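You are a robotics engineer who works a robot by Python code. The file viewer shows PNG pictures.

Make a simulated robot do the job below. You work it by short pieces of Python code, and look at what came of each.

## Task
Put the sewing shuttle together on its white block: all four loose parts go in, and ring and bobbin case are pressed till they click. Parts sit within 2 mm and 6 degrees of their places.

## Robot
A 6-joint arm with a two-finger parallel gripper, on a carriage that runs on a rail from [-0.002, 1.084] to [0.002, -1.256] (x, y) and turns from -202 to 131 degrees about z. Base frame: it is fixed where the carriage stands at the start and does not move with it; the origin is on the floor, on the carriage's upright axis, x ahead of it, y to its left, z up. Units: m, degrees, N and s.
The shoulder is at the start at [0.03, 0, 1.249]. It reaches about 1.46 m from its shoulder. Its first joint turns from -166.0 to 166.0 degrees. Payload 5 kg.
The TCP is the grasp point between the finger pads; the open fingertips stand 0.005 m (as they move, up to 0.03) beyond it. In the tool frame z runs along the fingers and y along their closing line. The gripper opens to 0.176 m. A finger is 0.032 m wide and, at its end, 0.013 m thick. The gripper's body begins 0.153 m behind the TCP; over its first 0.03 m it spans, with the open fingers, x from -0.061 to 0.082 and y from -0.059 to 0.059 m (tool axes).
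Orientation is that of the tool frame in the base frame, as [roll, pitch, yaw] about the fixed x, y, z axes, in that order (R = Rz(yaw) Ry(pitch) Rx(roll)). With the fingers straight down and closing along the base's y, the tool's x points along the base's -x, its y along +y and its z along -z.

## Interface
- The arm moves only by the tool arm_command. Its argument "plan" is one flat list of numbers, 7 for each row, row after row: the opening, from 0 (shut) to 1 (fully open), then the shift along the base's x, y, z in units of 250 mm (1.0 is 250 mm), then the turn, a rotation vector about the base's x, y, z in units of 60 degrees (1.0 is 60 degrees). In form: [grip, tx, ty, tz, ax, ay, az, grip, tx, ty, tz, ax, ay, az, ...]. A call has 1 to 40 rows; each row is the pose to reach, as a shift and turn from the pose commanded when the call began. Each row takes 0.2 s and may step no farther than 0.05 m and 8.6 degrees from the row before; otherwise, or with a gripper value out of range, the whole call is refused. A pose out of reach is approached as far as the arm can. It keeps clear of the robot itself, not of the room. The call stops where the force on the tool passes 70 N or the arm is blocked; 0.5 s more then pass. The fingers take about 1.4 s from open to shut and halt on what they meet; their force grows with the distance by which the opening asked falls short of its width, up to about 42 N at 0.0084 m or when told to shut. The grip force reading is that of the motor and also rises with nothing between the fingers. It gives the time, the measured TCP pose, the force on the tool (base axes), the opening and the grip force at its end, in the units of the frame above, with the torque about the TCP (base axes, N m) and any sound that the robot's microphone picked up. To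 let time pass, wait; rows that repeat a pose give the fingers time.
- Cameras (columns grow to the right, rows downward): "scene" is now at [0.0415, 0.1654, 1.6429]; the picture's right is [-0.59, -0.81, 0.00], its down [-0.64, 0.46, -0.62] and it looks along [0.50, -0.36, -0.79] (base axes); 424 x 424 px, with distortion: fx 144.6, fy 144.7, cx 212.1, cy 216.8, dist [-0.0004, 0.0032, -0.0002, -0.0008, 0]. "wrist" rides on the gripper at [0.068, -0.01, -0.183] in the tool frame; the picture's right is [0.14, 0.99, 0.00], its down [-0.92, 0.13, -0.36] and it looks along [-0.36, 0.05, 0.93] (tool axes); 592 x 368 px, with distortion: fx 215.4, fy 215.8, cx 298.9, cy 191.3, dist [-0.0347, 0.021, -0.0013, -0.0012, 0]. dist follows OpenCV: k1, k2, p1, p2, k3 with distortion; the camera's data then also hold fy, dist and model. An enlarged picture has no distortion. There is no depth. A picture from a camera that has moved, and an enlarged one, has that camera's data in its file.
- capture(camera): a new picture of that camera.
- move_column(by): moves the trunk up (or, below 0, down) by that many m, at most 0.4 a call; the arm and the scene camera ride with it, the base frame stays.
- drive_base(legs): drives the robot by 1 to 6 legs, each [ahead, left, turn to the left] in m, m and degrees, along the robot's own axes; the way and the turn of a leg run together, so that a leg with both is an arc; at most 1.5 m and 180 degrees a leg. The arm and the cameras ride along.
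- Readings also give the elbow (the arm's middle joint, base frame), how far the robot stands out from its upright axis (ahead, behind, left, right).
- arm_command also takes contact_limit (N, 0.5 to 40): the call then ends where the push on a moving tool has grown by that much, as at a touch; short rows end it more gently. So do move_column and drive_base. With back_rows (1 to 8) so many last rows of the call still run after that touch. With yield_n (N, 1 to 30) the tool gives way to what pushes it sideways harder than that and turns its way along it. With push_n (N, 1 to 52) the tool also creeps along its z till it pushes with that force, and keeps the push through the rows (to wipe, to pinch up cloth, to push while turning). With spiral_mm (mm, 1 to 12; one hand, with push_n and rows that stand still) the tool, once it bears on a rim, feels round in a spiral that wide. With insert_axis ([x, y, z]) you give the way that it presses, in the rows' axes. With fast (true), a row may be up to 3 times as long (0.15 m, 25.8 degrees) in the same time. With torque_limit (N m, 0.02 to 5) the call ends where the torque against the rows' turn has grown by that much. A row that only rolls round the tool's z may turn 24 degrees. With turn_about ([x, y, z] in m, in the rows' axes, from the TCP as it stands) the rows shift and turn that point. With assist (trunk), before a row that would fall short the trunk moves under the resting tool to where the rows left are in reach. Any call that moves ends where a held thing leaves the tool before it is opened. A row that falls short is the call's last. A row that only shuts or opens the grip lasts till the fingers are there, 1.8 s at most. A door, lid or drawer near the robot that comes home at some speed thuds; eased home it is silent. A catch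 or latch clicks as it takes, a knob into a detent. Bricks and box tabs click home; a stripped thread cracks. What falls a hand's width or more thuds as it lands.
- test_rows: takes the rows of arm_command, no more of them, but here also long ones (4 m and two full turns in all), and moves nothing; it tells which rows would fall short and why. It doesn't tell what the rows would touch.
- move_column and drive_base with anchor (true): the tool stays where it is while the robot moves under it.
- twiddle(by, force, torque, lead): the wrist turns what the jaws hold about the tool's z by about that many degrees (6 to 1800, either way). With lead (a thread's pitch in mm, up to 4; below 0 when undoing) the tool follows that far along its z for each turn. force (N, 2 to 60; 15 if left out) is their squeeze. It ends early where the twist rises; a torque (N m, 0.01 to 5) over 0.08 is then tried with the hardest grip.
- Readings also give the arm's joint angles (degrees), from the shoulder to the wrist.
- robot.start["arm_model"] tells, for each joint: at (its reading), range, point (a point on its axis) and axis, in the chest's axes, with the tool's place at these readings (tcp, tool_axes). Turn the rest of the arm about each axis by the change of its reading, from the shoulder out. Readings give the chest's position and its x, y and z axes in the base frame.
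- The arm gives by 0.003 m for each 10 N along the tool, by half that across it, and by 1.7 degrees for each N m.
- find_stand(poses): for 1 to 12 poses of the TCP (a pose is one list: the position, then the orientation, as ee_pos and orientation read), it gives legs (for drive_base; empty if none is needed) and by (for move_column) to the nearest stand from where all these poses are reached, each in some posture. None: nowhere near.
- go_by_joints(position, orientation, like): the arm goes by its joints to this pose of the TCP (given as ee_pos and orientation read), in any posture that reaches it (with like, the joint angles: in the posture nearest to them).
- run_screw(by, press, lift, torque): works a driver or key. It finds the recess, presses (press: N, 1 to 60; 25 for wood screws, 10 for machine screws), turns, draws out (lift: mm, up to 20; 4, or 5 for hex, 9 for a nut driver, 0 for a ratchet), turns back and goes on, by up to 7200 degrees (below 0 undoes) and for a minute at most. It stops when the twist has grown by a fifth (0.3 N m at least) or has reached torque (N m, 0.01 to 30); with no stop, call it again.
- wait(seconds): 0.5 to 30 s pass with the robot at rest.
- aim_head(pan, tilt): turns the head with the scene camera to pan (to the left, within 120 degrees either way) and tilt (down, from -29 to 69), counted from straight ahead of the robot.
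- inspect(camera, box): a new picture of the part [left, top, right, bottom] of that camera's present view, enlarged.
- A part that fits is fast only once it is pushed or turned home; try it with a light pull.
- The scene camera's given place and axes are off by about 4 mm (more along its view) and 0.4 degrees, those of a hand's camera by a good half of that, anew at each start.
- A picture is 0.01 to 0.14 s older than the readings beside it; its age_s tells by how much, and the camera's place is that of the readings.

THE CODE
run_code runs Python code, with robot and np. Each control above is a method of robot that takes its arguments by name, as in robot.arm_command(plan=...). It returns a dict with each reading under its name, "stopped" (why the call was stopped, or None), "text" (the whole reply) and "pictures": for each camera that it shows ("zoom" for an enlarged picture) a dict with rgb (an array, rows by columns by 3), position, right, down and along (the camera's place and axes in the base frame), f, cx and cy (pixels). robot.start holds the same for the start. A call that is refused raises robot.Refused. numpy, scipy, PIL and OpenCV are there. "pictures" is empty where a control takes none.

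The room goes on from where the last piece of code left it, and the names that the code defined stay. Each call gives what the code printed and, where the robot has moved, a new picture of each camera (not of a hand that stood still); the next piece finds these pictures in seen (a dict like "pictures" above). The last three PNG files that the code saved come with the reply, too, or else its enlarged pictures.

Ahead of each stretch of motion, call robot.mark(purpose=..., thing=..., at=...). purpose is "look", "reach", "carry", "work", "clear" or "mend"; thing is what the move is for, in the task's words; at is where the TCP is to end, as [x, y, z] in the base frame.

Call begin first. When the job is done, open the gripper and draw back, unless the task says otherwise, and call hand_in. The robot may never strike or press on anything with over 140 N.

Request:
begin()

```text
The code runs in /workdir/runs/start0.
t: 0.0
ee_pos: [0.0722, -0.653, 1.1189]
orientation: [-180.0, 0.0, 180.0]
force: [-0.2, 0.5, 0.5]
torque: [-0.02, 0.02, 0.0]
width: 0.176
finger_force: 0.0
joint angles: [86.3, 27.6, 0.0, 116.2, 0.0, 36.2, -86.3]
elbow: [0.0547, -0.3433, 1.8045]
trunk travel left (down, up): [-0.216, 0.134]
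robot x, y, heading: [-0.0021, -0.0024, 0.3]
stands out: [0.247, 0.247, 1.314, 1.486]
chest position: [0.0001, -0.0001, 1.2483]
chest axes: [[1.0, 0.0, 0.0], [0.0, 1.0, 0.0], [0.0, 0.0, 1.0]]
head pan, tilt: [-36.0, 51.9]
at 0 s; pictures: scene, wrist
```

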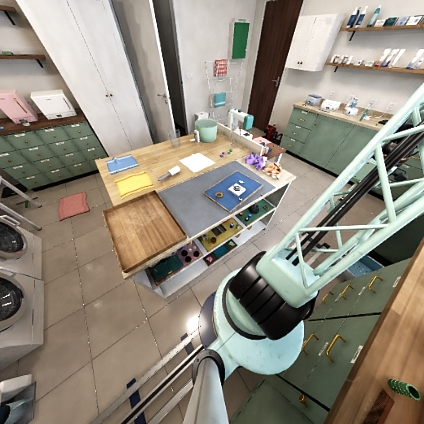

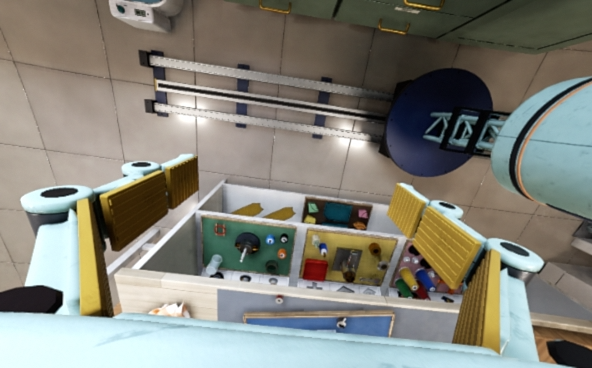

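```python
print(robot.start.keys())
print(robot.start['arm_model'])
r=robot.inspect(camera='scene',box=[198,160,270,222])
print(r['text'])
z=r['pictures']['zoom']
print({k:v for k,v in z.items() if k!='rgb'}, z['rgb'].shape)
print({k:v for k,v in robot.start['pictures']['wrist'].items() if k!='rgb'})
print({k:v for k,v in robot.start['pictures']['scene'].items() if k!='rgb'})
```

```text
dict_keys(['stopped', 'text', 't', 'ee_pos', 'orientation', 'force', 'torque', 'width', 'finger_force', 'joint angles', 'elbow', 'trunk travel left (down, up)', 'robot x, y, heading', 'stands out', 'chest position', 'chest axes', 'head pan, tilt', 'pictures', 'arm_model'])
{'at': [86.26, 27.57, 0.0, 116.22, -0.01, 36.21, -86.25], 'range': [[-164.0, 164.0], [-84.0, 118.0], [0.0, 0.0], [2.0, 147.0], [-164.0, 164.0], [-115.0, 115.0], [-172.0, 172.0]], 'point': [[0.03, 0.0, -0.178], [0.03, 0.0, 0.0], [0.0359, -0.09, 0.1728], [0.0522, -0.3398, 0.555], [0.0604, -0.4648, 0.4602], [0.0727, -0.6534, 0.2021], [0.0727, -0.6534, 0.1321]], 'axis': [[0.0, 0.0, -1.0], [0.9979, 0.0653, 0.0], [0.0, 0.0, 0.0], [0.9979, 0.0653, 0.0], [0.0386, -0.5895, -0.8068], [0.9979, 0.0654, -0.0001], [-0.0001, 0.0, -1.0]], 'slides': [False, False, False, False, False, False, False], 'tcp': [0.0727, -0.6534, -0.1309], 'tool_axes': [[-1.0, 0.0, 0.0001], [0.0, 1.0, 0.0], [-0.0001, 0.0, -1.0]]}
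5.88 times; it has an f, cx and cy of its own
{'position': array([0.0415, 0.1654, 1.6429]), 'right': array([-0.5878, -0.809 ,  0.    ]), 'down': array([-0.6366,  0.4625, -0.6171]), 'along': array([ 0.4993, -0.3628, -0.7869]), 'f': 850.8, 'cx': 83.1, 'cy': 363.7, 'age_s': 0.025} (424, 424, 3)
{'position': array([ 0.0055, -0.6644,  1.3031]), 'right': array([-1.381e-01,  9.904e-01,  4.000e-04]), 'down': array([0.9233, 0.1286, 0.3618]), 'along': array([ 0.3583,  0.0503, -0.9322]), 'f': 215.4, 'cx': 298.9, 'cy': 191.3, 'fy': 215.8, 'dist': array([-0.0347,  0.021 , -0.0013, -0.0012,  0.    ]), 'model': 'radial', 'age_s': 0.034}
{'position': array([0.0415, 0.1654, 1.6429]), 'right': array([-0.5878, -0.809 ,  0.    ]), 'down': array([-0.6366,  0.4625, -0.6171]), 'along': array([ 0.4993, -0.3628, -0.7869]), 'f': 144.6, 'cx': 212.1, 'cy': 216.8, 'fy': 144.7, 'dist': array([-0.0004,  0.0032, -0.0002, -0.0008,  0.    ]), 'model': 'radial', 'age_s': 0.025}
at 0 s; pictures: 002_zoom.png
```

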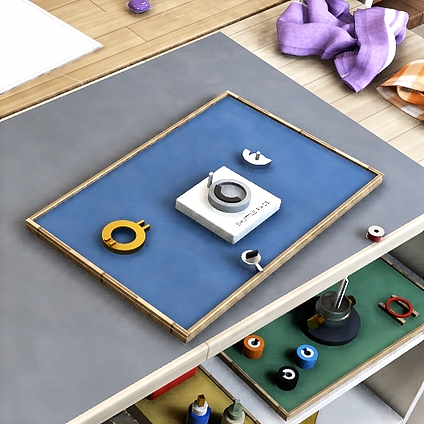

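```python
from PIL import Image
import cv2
def save(a,name,s=1):
    im=Image.fromarray(np.asarray(a).astype(np.uint8))
    if s!=1: im=im.resize((int(im.width*s),int(im.height*s)),Image.LANCZOS)
    im.save(name)
def ray(p,u,v):
    if 'dist' in p and p.get('dist') is not None:
        K=np.array([[p['f'],0,p['cx']],[0,p.get('fy',p['f']),p['cy']],[0,0,1]])
        x,y=cv2.undistortPoints(np.array([[[u,v]]],float),K,np.array(p['dist'],float))[0,0]
    else:
        x=(u-p['cx'])/p['f']; y=(v-p['cy'])/p['f']
    d=x*np.array(p['right'])+y*np.array(p['down'])+np.array(p['along'])
    return np.array(p['position']),d/np.linalg.norm(d)
def onz(p,u,v,z):
    o,d=ray(p,u,v); return o+d*(z-o[2])/d[2]
def proj(p,P):
    P=np.atleast_2d(P)-np.array(p['position'])
    c=np.stack([P@p['right'],P@p['down'],P@p['along']],1)
    if 'dist' in p and p.get('dist') is not None:
        K=np.array([[p['f'],0,p['cx']],[0,p.get('fy',p['f']),p['cy']],[0,0,1]])
        return cv2.projectPoints(c,np.zeros(3),np.zeros(3),K,np.array(p['dist'],float))[0][:,0]
    return np.stack([p['cx']+p['f']*c[:,0]/c[:,2],p['cy']+p['f']*c[:,1]/c[:,2]],1)
def tri(rays):
    A=np.zeros((3,3));b=np.zeros(3)
    for o,d in rays:
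        M=np.eye(3)-np.outer(d,d);A+=M;b+=M@o
    P=np.linalg.solve(A,b)
    return P,[np.linalg.norm(np.cross(P-o,d)) for o,d in rays]
Z0=z
save(z['rgb'],'a.png',2.5)
r=robot.inspect(camera='wrist',box=[230,270,410,345]); W0=r['pictures']['zoom'];print(r['text'])
save(W0['rgb'],'b.png',2)
r=robot.inspect(camera='scene',box=[220,175,256,211]); Z1=r['pictures']['zoom'];print(r['text'])
save(Z1['rgb'],'c.png',2)
```

```text
3.23 times; it has an f, cx and cy of its own
11.76 times; it has an f, cx and cy of its own
at 0 s; pictures: a.png, b.png, c.png
```

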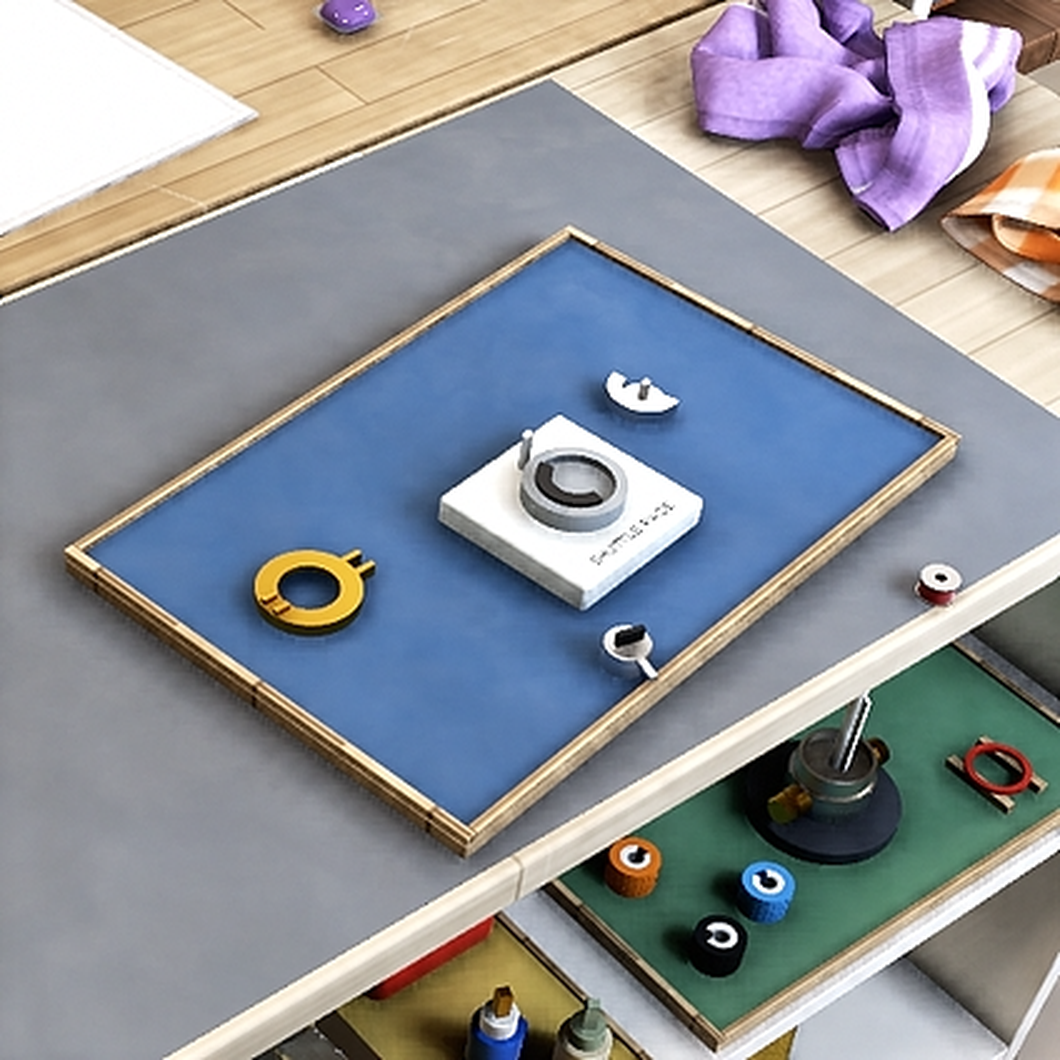

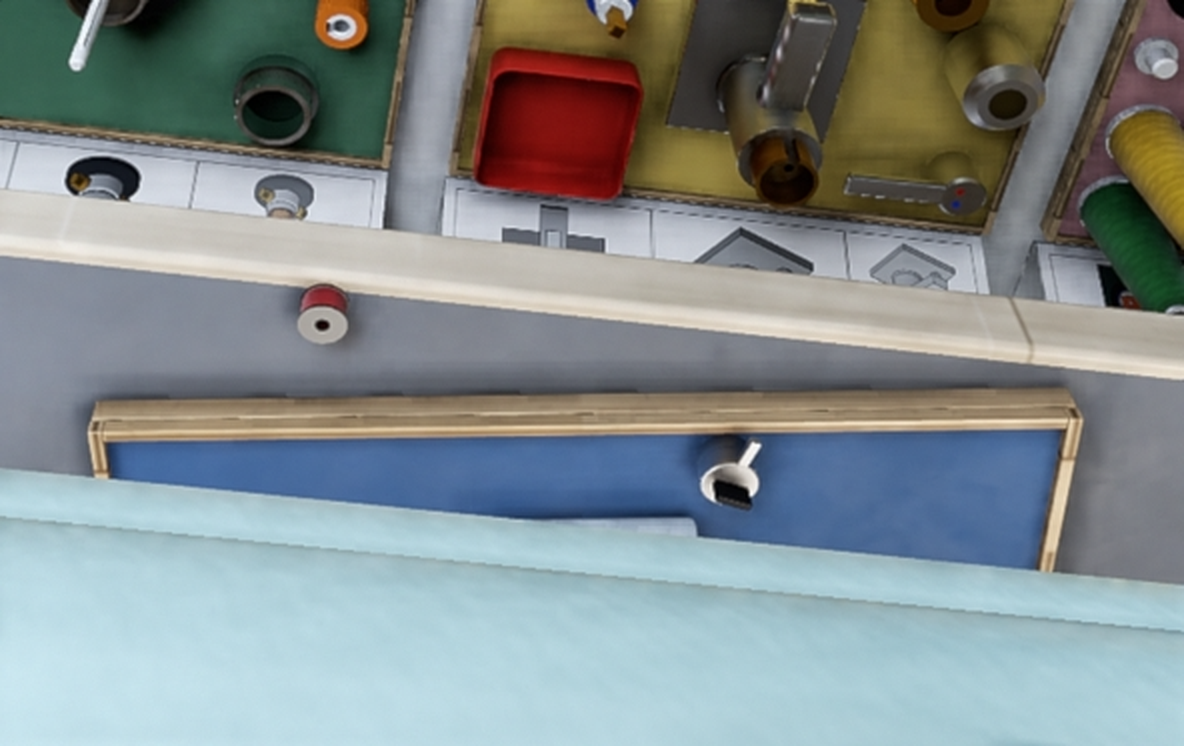

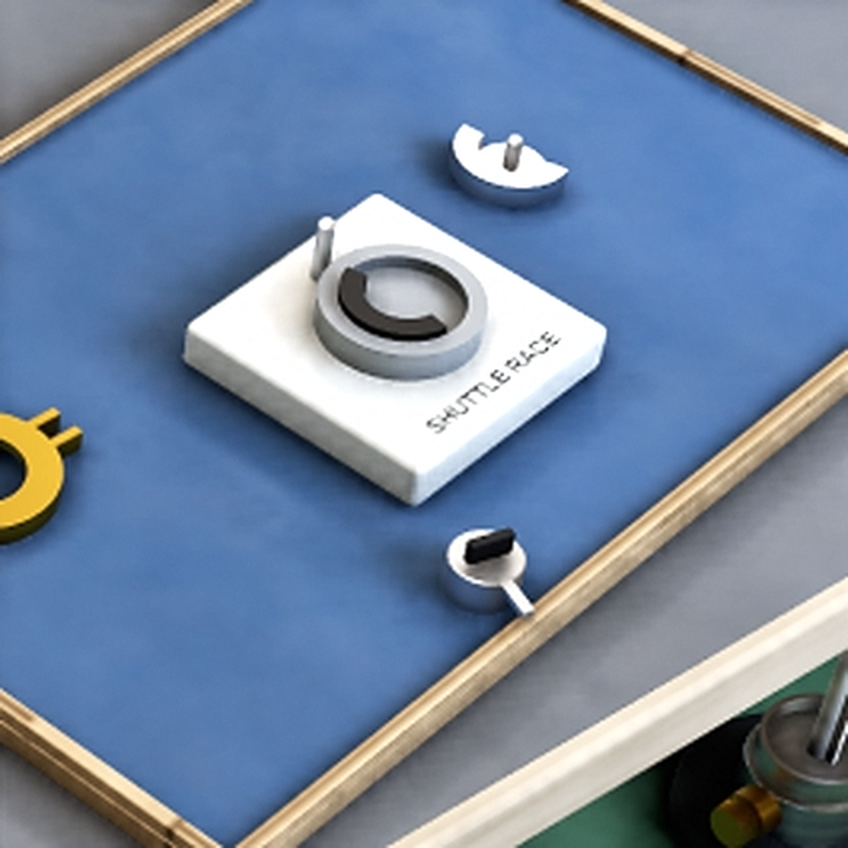

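```python
def S(u,v,s): return ((u+.5)/s-.5,(v+.5)/s-.5)
pts={'bobbin':((941,577),(323,325)),'trayR':((960,437),(90,422)),'trayL':((467,840),(1082,418)),'case':((628,641),(729,482)),'finger':((654,676),(756,443))}
for k,(a,b) in pts.items():
    print(k,tri([ray(Z0,*S(*a,2.5)),ray(W0,*S(*b,2))]))
r=robot.inspect(camera='scene',box=[90,100,300,310]); save(r['pictures']['zoom']['rgb'],'a.png',2.5)
r=robot.inspect(camera='scene',box=[150,115,250,200]); save(r['pictures']['zoom']['rgb'],'b.png',2)
```

```text
bobbin (array([ 0.49588876, -0.6480804 ,  0.86186967]), [np.float64(0.005530025761674615), np.float64(0.00553002576167449)])
trayR (array([ 0.56650226, -0.74265678,  0.86269986]), [np.float64(0.0045387007431303295), np.float64(0.004538700743130132)])
trayL (array([ 0.50031117, -0.31951346,  0.86704165]), [np.float64(0.004182533505232115), np.float64(0.004182533505231965)])
case (array([ 0.54757836, -0.4662734 ,  0.876398  ]), [np.float64(0.0040610930128129556), np.float64(0.004061093012812683)])
finger (array([ 0.5219727 , -0.45993939,  0.87665495]), [np.float64(0.004541603927298399), np.float64(0.004541603927298163)])
at 0 s; pictures: a.png, b.png
```

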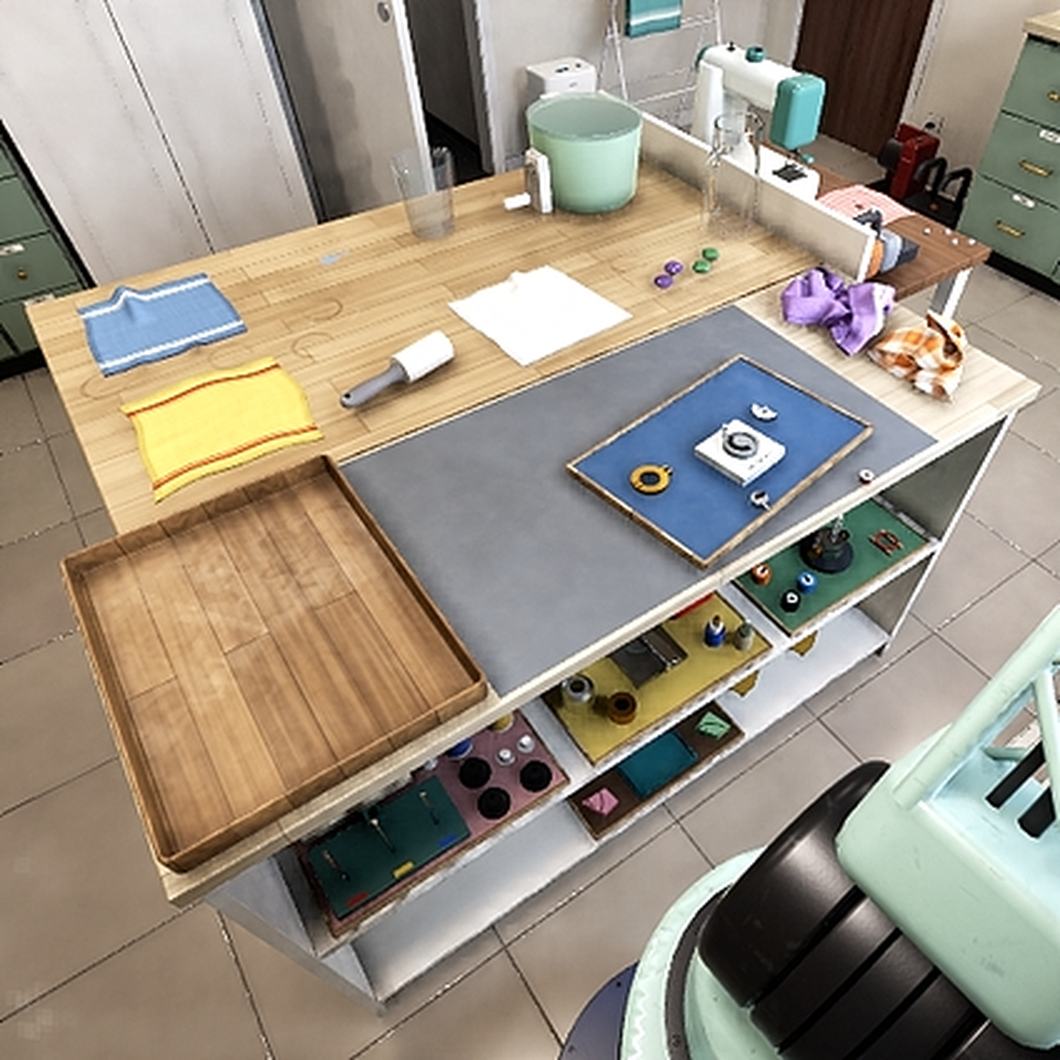

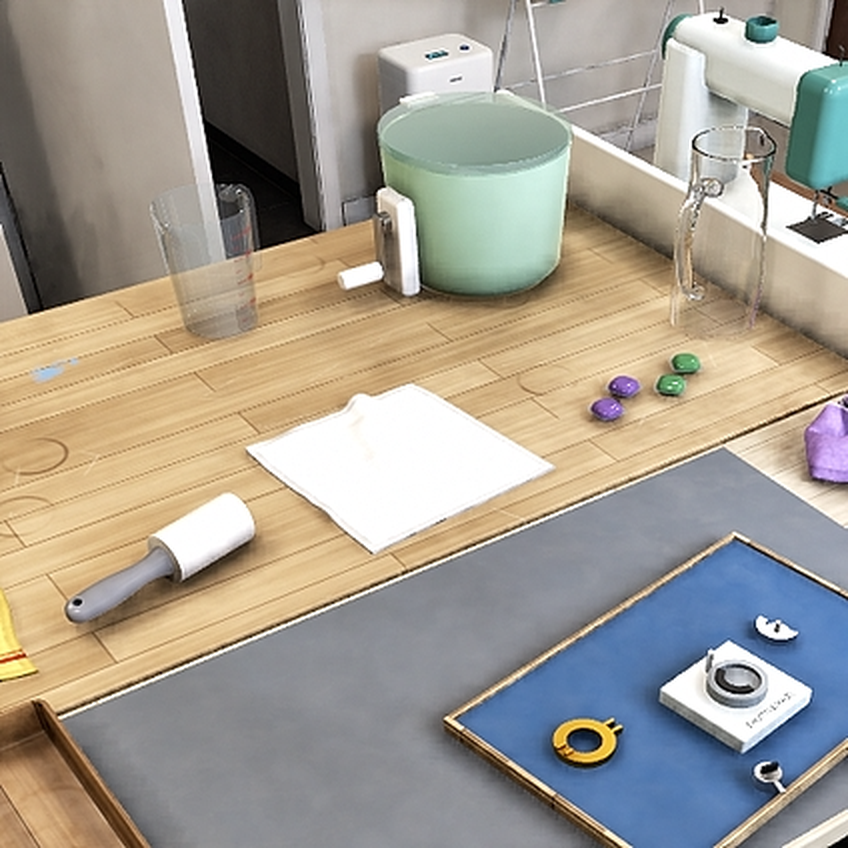

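```python
def ortho(p,c,z,half,n=900,grid=None):
    # top view: image up = +x, image left = +y
    s=2*half/n
    jj,ii=np.meshgrid(np.arange(n),np.arange(n))
    X=c[0]+(n/2-ii)*s; Y=c[1]+(n/2-jj)*s
    P=np.stack([X.ravel(),Y.ravel(),np.full(n*n,z)],1)
    uv=proj(p,P).astype(np.float32).reshape(n,n,2)
    im=cv2.remap(np.ascontiguousarray(p['rgb']).astype(np.uint8),uv[...,0],uv[...,1],cv2.INTER_CUBIC)
    if grid:
        ov=im.copy()
        for x in np.arange(np.ceil((c[0]-half)/grid),np.floor((c[0]+half)/grid)+1)*grid:
            i=int(round(n/2-(x-c[0])/s)); cv2.line(ov,(0,i),(n,i),(0,255,0),1); cv2.putText(im,f'{x:.3f}',(2,i-2),0,.4,(255,0,0),1);cv2.putText(ov,f'{x:.3f}',(2,i-2),0,.4,(255,0,0),1)
        for y in np.arange(np.ceil((c[1]-half)/grid),np.floor((c[1]+half)/grid)+1)*grid:
            j=int(round(n/2-(y-c[1])/s)); cv2.line(ov,(j,0),(j,n),(0,255,0),1); cv2.putText(im,f'{y:.3f}',(j+2,12),0,.4,(255,0,0),1);cv2.putText(ov,f'{y:.3f}',(j+2,12),0,.4,(255,0,0),1)
        im=cv2.addWeighted(im,.7,ov,.3,0)
    return im
save(ortho(Z0,(0.67,-0.52),0.862,0.25,1000,0.05),'a.png')
print('race',onz(Z1,*S(402,298,2),0.885),'pin',onz(Z1,*S(327,222,2),0.90),'hook',onz(Z1,*S(512,168,2),0.86))
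save(ortho(Z1,(0.66,-0.53),0.885,0.08,900,0.01),'b.png')
save(robot.start['pictures']['wrist']['rgb'],'c.png',2)
```

```text
race [ 0.64322228 -0.51599026  0.885     ] pin [ 0.67500012 -0.50810932  0.9       ] hook [ 0.69254888 -0.61820264  0.86      ]
at 0 s; pictures: a.png, b.png, c.png
```

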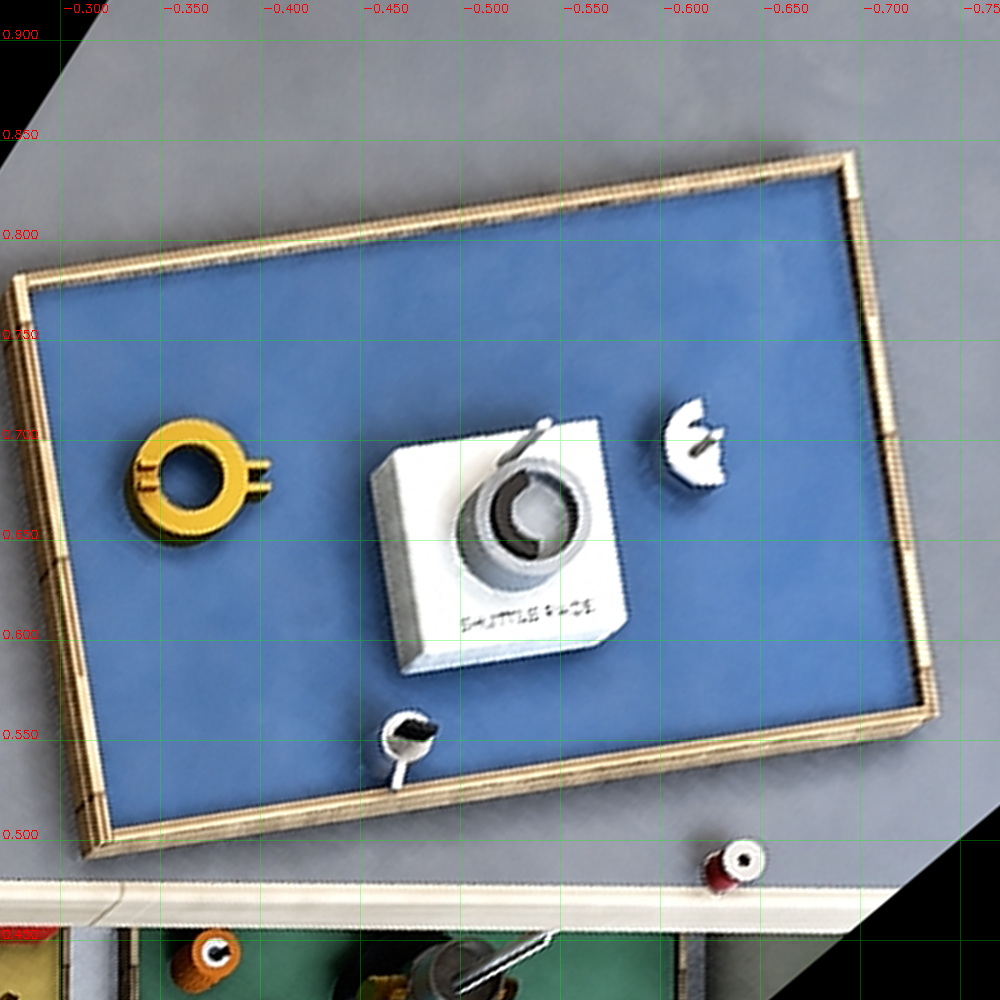

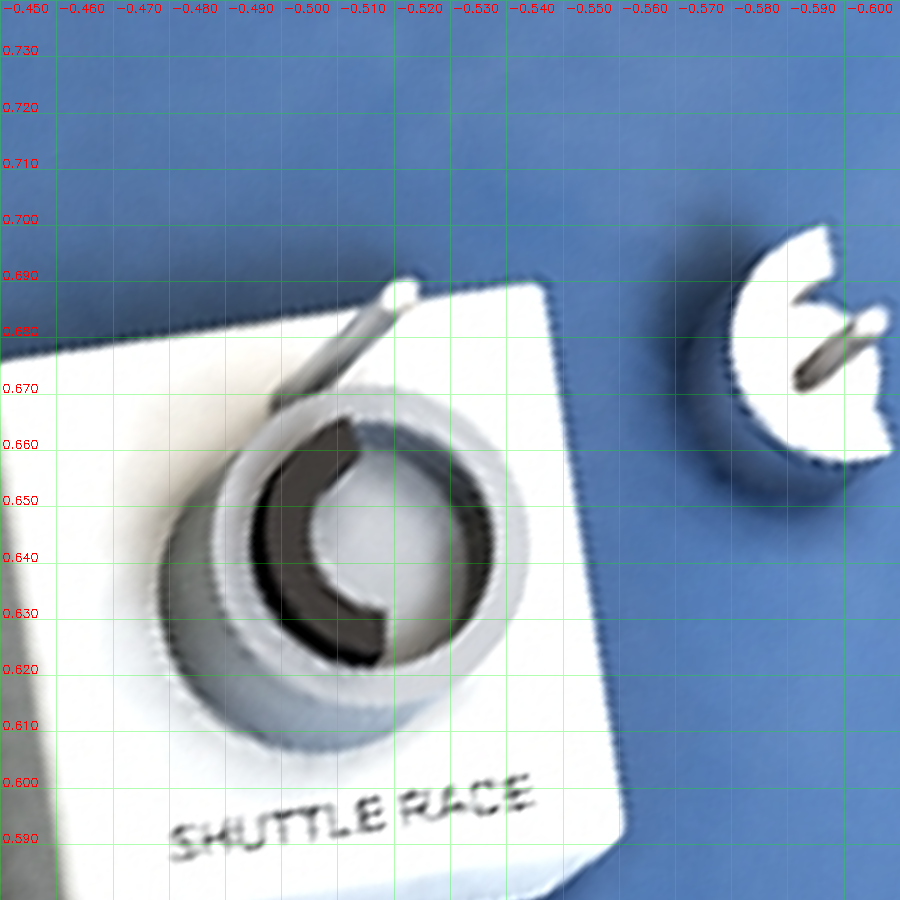

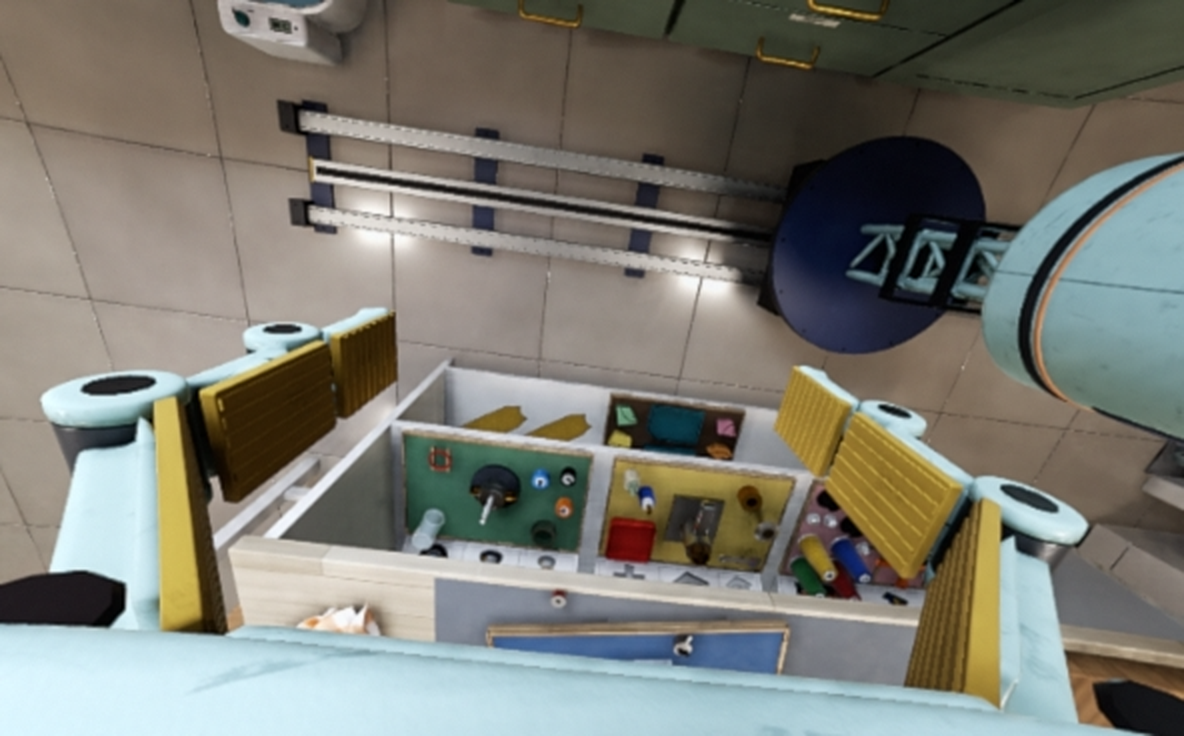

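```python
from scipy.spatial.transform import Rotation as Rot
from scipy.interpolate import CubicSpline
LOG=[]
state={'r':robot.start,'grip':1.0,'cp':np.array(robot.start['ee_pos'],float),'cR':Rot.from_euler('xyz',robot.start['orientation'],degrees=True)}
def Rpsi(psi): return Rot.from_euler('xyz',[180,0,180+psi],degrees=True)
def curpsi(R=None):
    R=R or state['cR']; y=R.as_matrix()[:,1]; return np.degrees(np.arctan2(y[1],y[0]))-90
state['psi']=0.0
def show(r):
    print({k:r.get(k) for k in ['t','stopped','ee_pos','orientation','force','torque','width','finger_force','joint angles']})
def plan_path(wps,psi=None,w=None,vmax=0.04,amax=7.5,nmin=3,gspan=(0,1),rspan=(0,1),hold=0):
    P=np.array([state['cp']]+[np.array(p,float) for p in wps])
    # corner-rounded path
    Q=P.copy()
    for _ in range(4):
        if len(Q)>2:
            N=[Q[0]]
            for a,b in zip(Q[:-1],Q[1:]): N+= [.75*a+.25*b,.25*a+.75*b]
            Q=np.array(N+[Q[-1]])
    d=np.r_[0,np.cumsum(np.linalg.norm(np.diff(Q,axis=0),axis=1))]
    dpsi=0 if psi is None else psi-state['psi']
    g0=state['grip']; g1=g0 if w is None else w/0.176
    def ease(t,a=0.25):
        t=np.clip(t,0,1); v=1/(1-a)
        return np.where(t<a,v*t*t/(2*a),np.where(t>1-a,1-v*(1-t)**2/(2*a),v*(t-a/2)))
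    for n in range(nmin,41-hold):
        t=np.arange(0,n+1)/n; s=ease(t)
        X=np.stack([np.interp(s*d[-1],d,Q[:,k]) for k in range(3)],1)-P[0] if d[-1]>1e-9 else np.zeros((n+1,3))
        A=dpsi*ease((t-rspan[0])/(rspan[1]-rspan[0]),0.15)
        if np.linalg.norm(np.diff(X,axis=0),axis=1).max()<=vmax and np.abs(np.diff(A)).max()<=amax: break
    G=g0+(g1-g0)*np.clip((t-gspan[0])/(gspan[1]-gspan[0]),0,1)
    rows=np.c_[G,X/0.25,np.zeros((n+1,2)),A/60][1:]
    if hold: rows=np.r_[rows,np.repeat(rows[-1:],hold,0)]
    return rows,P[-1],state['psi']+dpsi,g1
def go(wps,psi=None,w=None,kw={},**k):
    rows,p,ps,g=plan_path(wps,psi,w,**k)
    r=robot.arm_command(plan=[float(x) for x in rows.ravel()],**kw)
    state.update(r=r,cp=p,psi=ps,grip=g)
    if r['stopped']: state['cp']=np.array(r['ee_pos'],float)
    LOG.append(r); print(len(rows),'rows'); print(r['text'])
    return r
def test(wps,psi=None,w=None,**k):
    rows,*_=plan_path(wps,psi,w,**k); print(robot.test_rows(plan=[float(x) for x in rows.ravel()])['text'])
def zoomat(P,cam='wrist',half=49,base=None):
    p=base or robot.capture(camera=cam)['pictures'][cam]
    u,v=proj(p,np.array(P,float))[0]
    H,W=p['rgb'].shape[:2]; hv=half*H/W
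    u=np.clip(u,half,W-half); v=np.clip(v,hv,H-hv)
    r=robot.inspect(camera=cam,box=[int(round(u-half)),int(round(v-hv)),int(round(u+half)),int(round(v+hv))])
    z=r['pictures']['zoom']; z['tcp']=np.array(state['r']['ee_pos']); z['ori']=np.array(state['r']['orientation']); z['cp']=state['cp'].copy(); z['psi']=state['psi']
    return z
test([(0.60,-0.625,1.0)],0,0.04)
robot.mark(purpose='reach',thing='shuttle hook',at=[0.693,-0.62,0.895])
r=go([(0.60,-0.625,1.0)],0,0.04)
V1={'full':robot.capture(camera='wrist')['pictures']['wrist']}
for k,P in dict(race=(0.648,-0.52,0.88),hook=(0.693,-0.62,0.86),ring=(0.68,-0.37,0.86),case=(0.548,-0.468,0.87),bob=(0.495,-0.645,0.86)).items():
    V1[k]=zoomat(P,base=V1['full'])
save(V1['race']['rgb'],'a.png',2)
save(np.vstack([np.hstack([V1['hook']['rgb'],V1['ring']['rgb']]),np.hstack([V1['case']['rgb'],V1['bob']['rgb']])]),'b.png',1.3)
```

```text
every row is in reach
19 rows
t: 4.3
ee_pos: [0.6014, -0.6262, 0.9989]
orientation: [179.9, -0.3, -180.0]
force: [-0.1, -0.1, -0.1]
torque: [0.09, 0.03, 0.0]
width: 0.04
finger_force: 0.1
joint angles: [47.6, 47.1, 0.0, 91.9, -0.1, 41.2, -47.5]
elbow: [0.3726, -0.3755, 1.6556]
joints allow a turn about the tool's z of: [220.0, -120.0]
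trunk travel left (down, up): [-0.216, 0.134]
robot x, y, heading: [-0.0021, -0.0024, 0.3]
stands out: [0.675, 0.247, 1.314, 1.486]
chest position: [0.0003, -0.0004, 1.2483]
chest axes: [[1.0, 0.0, -0.0002], [0.0, 1.0, 0.0003], [0.0002, -0.0003, 1.0]]
head pan, tilt: [-36.0, 51.9]
at 4 s; pictures: scene, wrist, a.png, b.png
```

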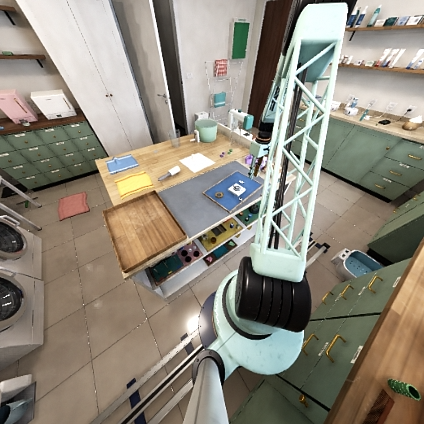

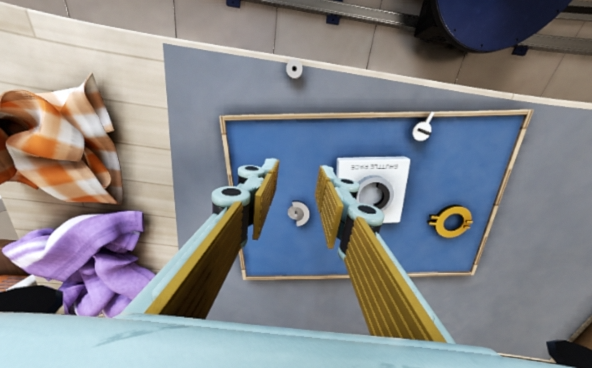

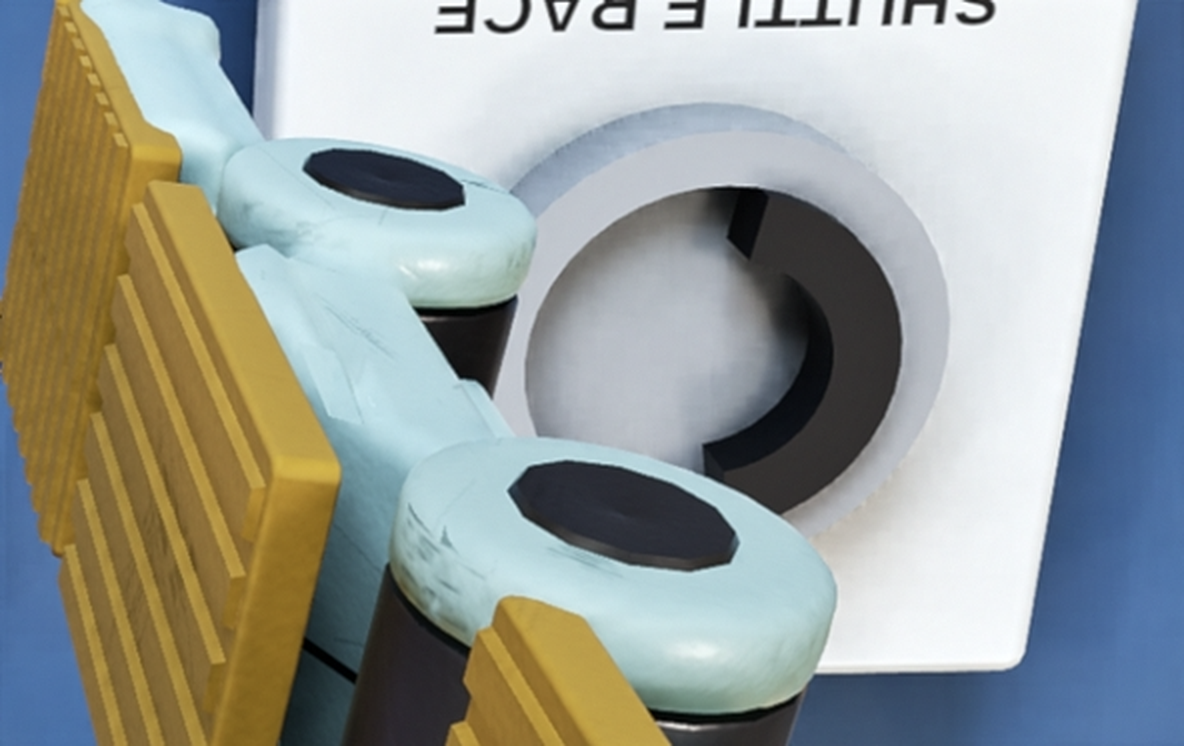

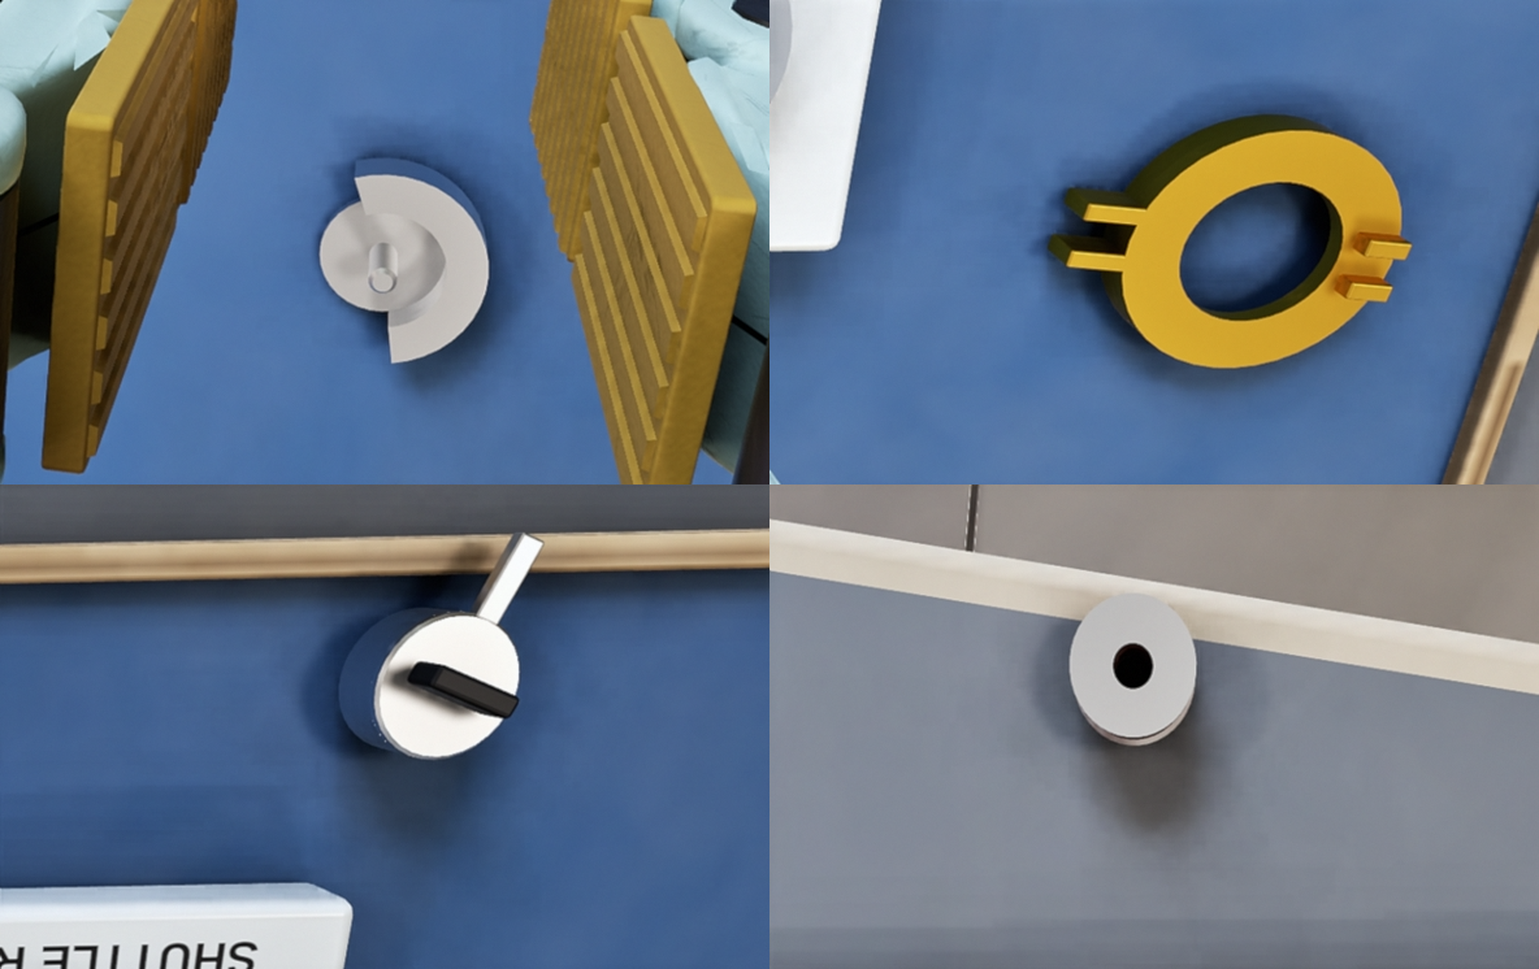

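```python
sc=robot.capture(camera='scene')['pictures']['scene']
S1=zoomat((0.6014,-0.6262,0.99),'scene',35,sc)
save(S1['rgb'],'a.png',2.5)
V1['tips']=zoomat((0.6014,-0.6262,0.97),base=V1['full'])
save(V1['tips']['rgb'],'b.png',2)
save(V1['hook']['rgb'][100:300,200:420],'c.png',5)
print({k:v for k,v in V1['tips'].items() if k!='rgb'},V1['tips']['rgb'].shape)
print({k:v for k,v in S1.items() if k!='rgb'})
```

```text
{'position': array([ 0.5346, -0.6377,  1.1848]), 'right': array([-0.1375,  0.9905,  0.0028]), 'down': array([0.9244, 0.1273, 0.3595]), 'along': array([ 0.3557,  0.052 , -0.9332]), 'f': 1297.5, 'cx': 288.8, 'cy': 269.6, 'age_s': 0.033, 'tcp': array([ 0.6014, -0.6262,  0.9989]), 'ori': array([ 179.9,   -0.3, -180. ]), 'cp': array([ 0.6  , -0.625,  1.   ]), 'psi': 0.0} (373, 592, 3)
{'position': array([0.0418, 0.1649, 1.6429]), 'right': array([-5.878e-01, -8.090e-01, -1.000e-04]), 'down': array([-0.6367,  0.4627, -0.6169]), 'along': array([ 0.4991, -0.3625, -0.787 ]), 'f': 874.5, 'cx': -41.9, 'cy': 470.6, 'age_s': 0.024, 'tcp': array([ 0.6014, -0.6262,  0.9989]), 'ori': array([ 179.9,   -0.3, -180. ]), 'cp': array([ 0.6  , -0.625,  1.   ]), 'psi': 0.0}
at 4 s; pictures: a.png, b.png, c.png
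```

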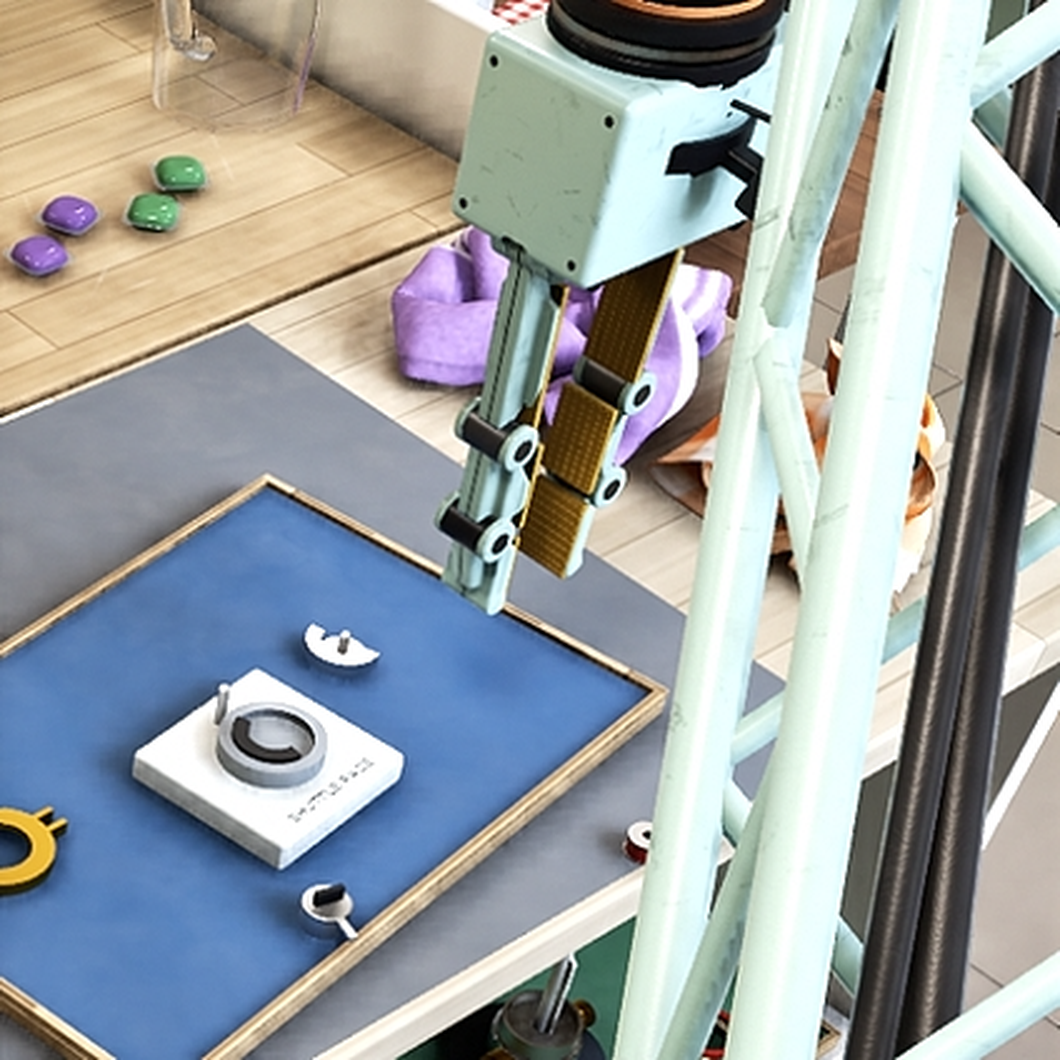

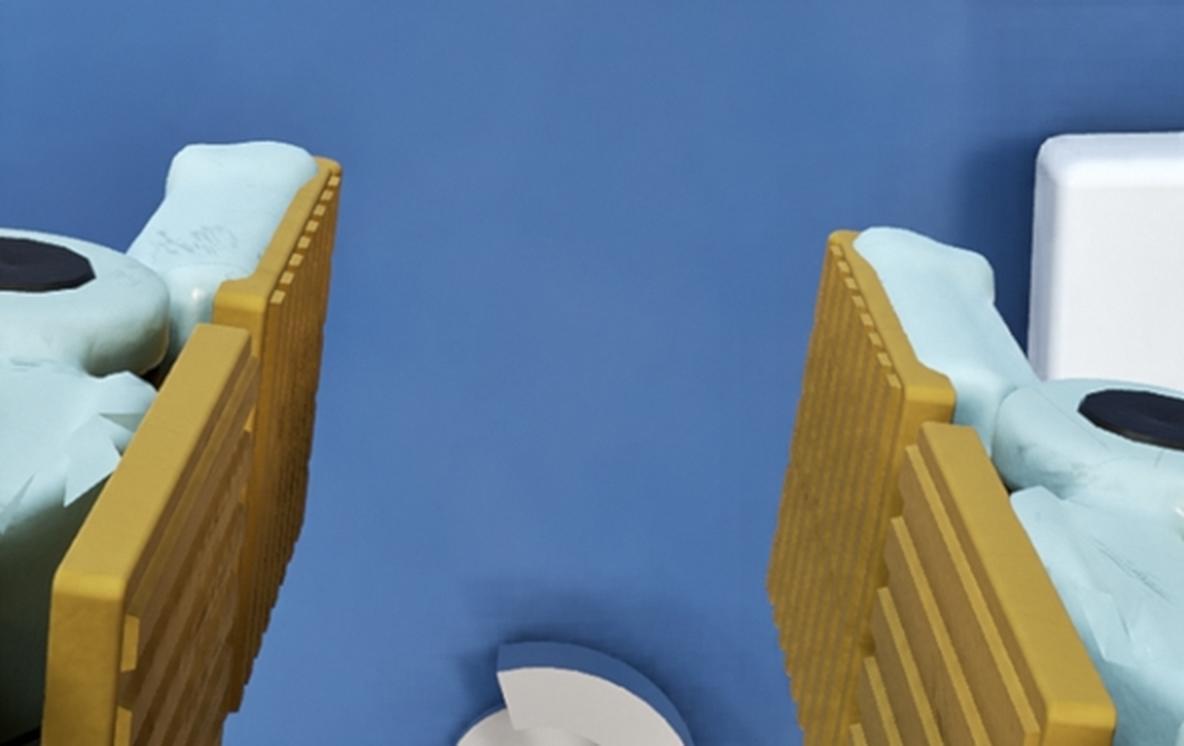

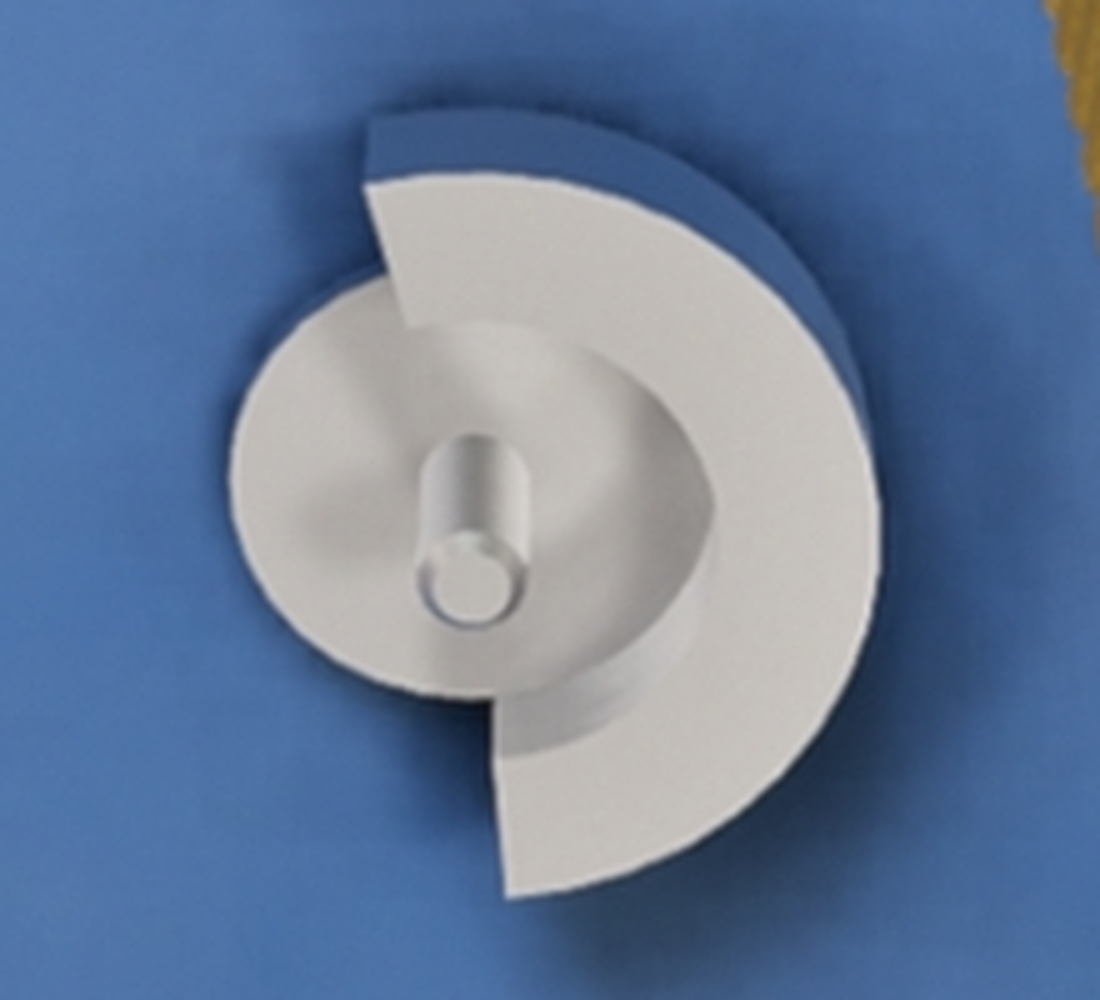

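```python
def toolR(z): return Rot.from_euler('xyz',z['ori'],degrees=True).as_matrix()
def totool(z,P): return toolR(z).T@(np.array(P)-z['tcp'])
z=V1['tips']
print('cam in tool',totool(z,z['position']))
for dz in [0.02,0.025,0.028,0.03,0.033]:
    out=[totool(z,onz(z,*S(u,v,2),z['tcp'][2]-dz)) for u,v in [(341,168),(828,238),(300,528),(767,587)]]
    print(dz,np.round(np.array(out)*1000,1).tolist())
# two wrist views
def Q(u,v,qx,qy): # quad picture coords
    a,b=S(u,v,1.3); return a-592*qx,b-373*qy
print('bob',tri([ray(W0,*S(323,325,2)),ray(V1['bob'],*Q(1133,666,1,1))]))
print('finger',tri([ray(W0,*S(756,443,2)),ray(V1['case'],*Q(534,538,0,1))]))
print('case',tri([ray(W0,*S(729,482,2)),ray(V1['case'],*Q(450,686,0,1))]))
def H(u,v): a,b=S(u,v,5); return a+200,b+100
print('post top',tri([ray(Z1,*S(515,139,2)),ray(V1['hook'],*H(472,585))]))
print('rim near',tri([ray(Z1,*S(568,170,2)),ray(V1['hook'],*H(364,186))]))
print('rim far',tri([ray(Z1,*S(463,124,2)),ray(V1['hook'],*H(507,897))]))
print('bob scene',tri([ray(Z0,*S(941,577,2.5)),ray(V1['bob'],*Q(1133,666,1,1))]))
print('finger scene',tri([ray(Z1,*S(530,612,2)),ray(V1['case'],*Q(534,538,0,1))]))
```

```text
cam in tool [ 0.06777245 -0.01117614 -0.18556748]
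0.02 [[17.4, -23.4, 20.1], [17.1, 16.5, 20.1], [-14.0, -23.6, 19.9], [-13.9, 16.6, 20.0]]
0.025 [[16.2, -23.7, 25.0], [15.8, 17.1, 25.1], [-15.9, -23.9, 24.9], [-15.9, 17.2, 24.9]]
0.028 [[15.4, -23.9, 28.0], [15.1, 17.5, 28.1], [-17.1, -24.1, 27.9], [-17.1, 17.6, 27.9]]
0.03 [[14.9, -24.0, 30.0], [14.6, 17.8, 30.1], [-17.9, -24.2, 29.9], [-17.8, 17.9, 29.9]]
0.033 [[14.2, -24.2, 33.0], [13.9, 18.2, 33.1], [-19.1, -24.4, 32.9], [-19.0, 18.3, 32.9]]
bob (array([ 0.48822065, -0.64962062,  0.87559069]), [np.float64(0.0006034248530162452), np.float64(0.0006034248530162012)])
finger (array([ 0.51392709, -0.46453875,  0.88953652]), [np.float64(0.0014026457860384367), np.float64(0.0014026457860385581)])
case (array([ 0.53889427, -0.47024205,  0.8889495 ]), [np.float64(0.0016983860317310103), np.float64(0.001698386031731024)])
post top (array([ 0.69610325, -0.61973747,  0.87074445]), [np.float64(0.0009464940325726312), np.float64(0.0009464940325725166)])
rim near (array([ 0.6761834 , -0.62830077,  0.86538928]), [np.float64(0.0006006041339017622), np.float64(0.0006006041339017476)])
rim far (array([ 0.71735012, -0.61495452,  0.86639728]), [np.float64(0.0010882041629438491), np.float64(0.0010882041629437242)])
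bob scene (array([ 0.48884235, -0.64741694,  0.85949826]), [np.float64(0.003730706109460421), np.float64(0.0037307061094604584)])
finger scene (array([ 0.51395594, -0.45534813,  0.87761606]), [np.float64(0.0009295638365469293), np.float64(0.000929563836547008)])
at 4 s; pictures: none, as the robot has not moved
```

```python
import time
t0=time.time()
c=robot.capture(camera='wrist'); print(c.keys(), c['text']); print({k:v for k,v in c['pictures']['wrist'].items() if k!='rgb'})
print({k:v for k,v in LOG[-1]['pictures'].get('wrist',{}).items() if k!='rgb'})
for k,P in dict(trNR=(0.56,-0.74,0.868),trNL=(0.495,-0.32,0.868),trFR=(0.84,-0.695,0.868),trFL=(0.775,-0.275,0.868),blk=(0.61,-0.525,0.875)).items():
    V1[k]=zoomat(P,base=V1['full'])
print(time.time()-t0)
save(np.vstack([np.hstack([V1['trNR']['rgb'],V1['trNL']['rgb']]),np.hstack([V1['trFR']['rgb'],V1['trFL']['rgb']])]),'b.png',1.3)
save(V1['blk']['rgb'],'a.png',2)
print({k:v for k,v in W0.items() if k!='rgb'},W0['rgb'].shape)
```

```text
dict_keys(['stopped', 'text', 'taken', 'pictures']) taken
{'position': array([ 0.5346, -0.6377,  1.1848]), 'right': array([-0.1375,  0.9905,  0.0028]), 'down': array([0.9244, 0.1273, 0.3595]), 'along': array([ 0.3557,  0.052 , -0.9332]), 'f': 215.4, 'cx': 298.9, 'cy': 191.3, 'fy': 215.8, 'dist': array([-0.0347,  0.021 , -0.0013, -0.0012,  0.    ]), 'model': 'radial', 'age_s': 0.033}
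{}
2.7065296173095703
{'position': array([ 0.0055, -0.6644,  1.3031]), 'right': array([-1.381e-01,  9.904e-01,  4.000e-04]), 'down': array([0.9233, 0.1286, 0.3618]), 'along': array([ 0.3583,  0.0503, -0.9322]), 'f': 696.6, 'cx': 225.5, 'cy': -194.3, 'age_s': 0.034} (373, 592, 3)
at 4 s; pictures: b.png, a.png
```

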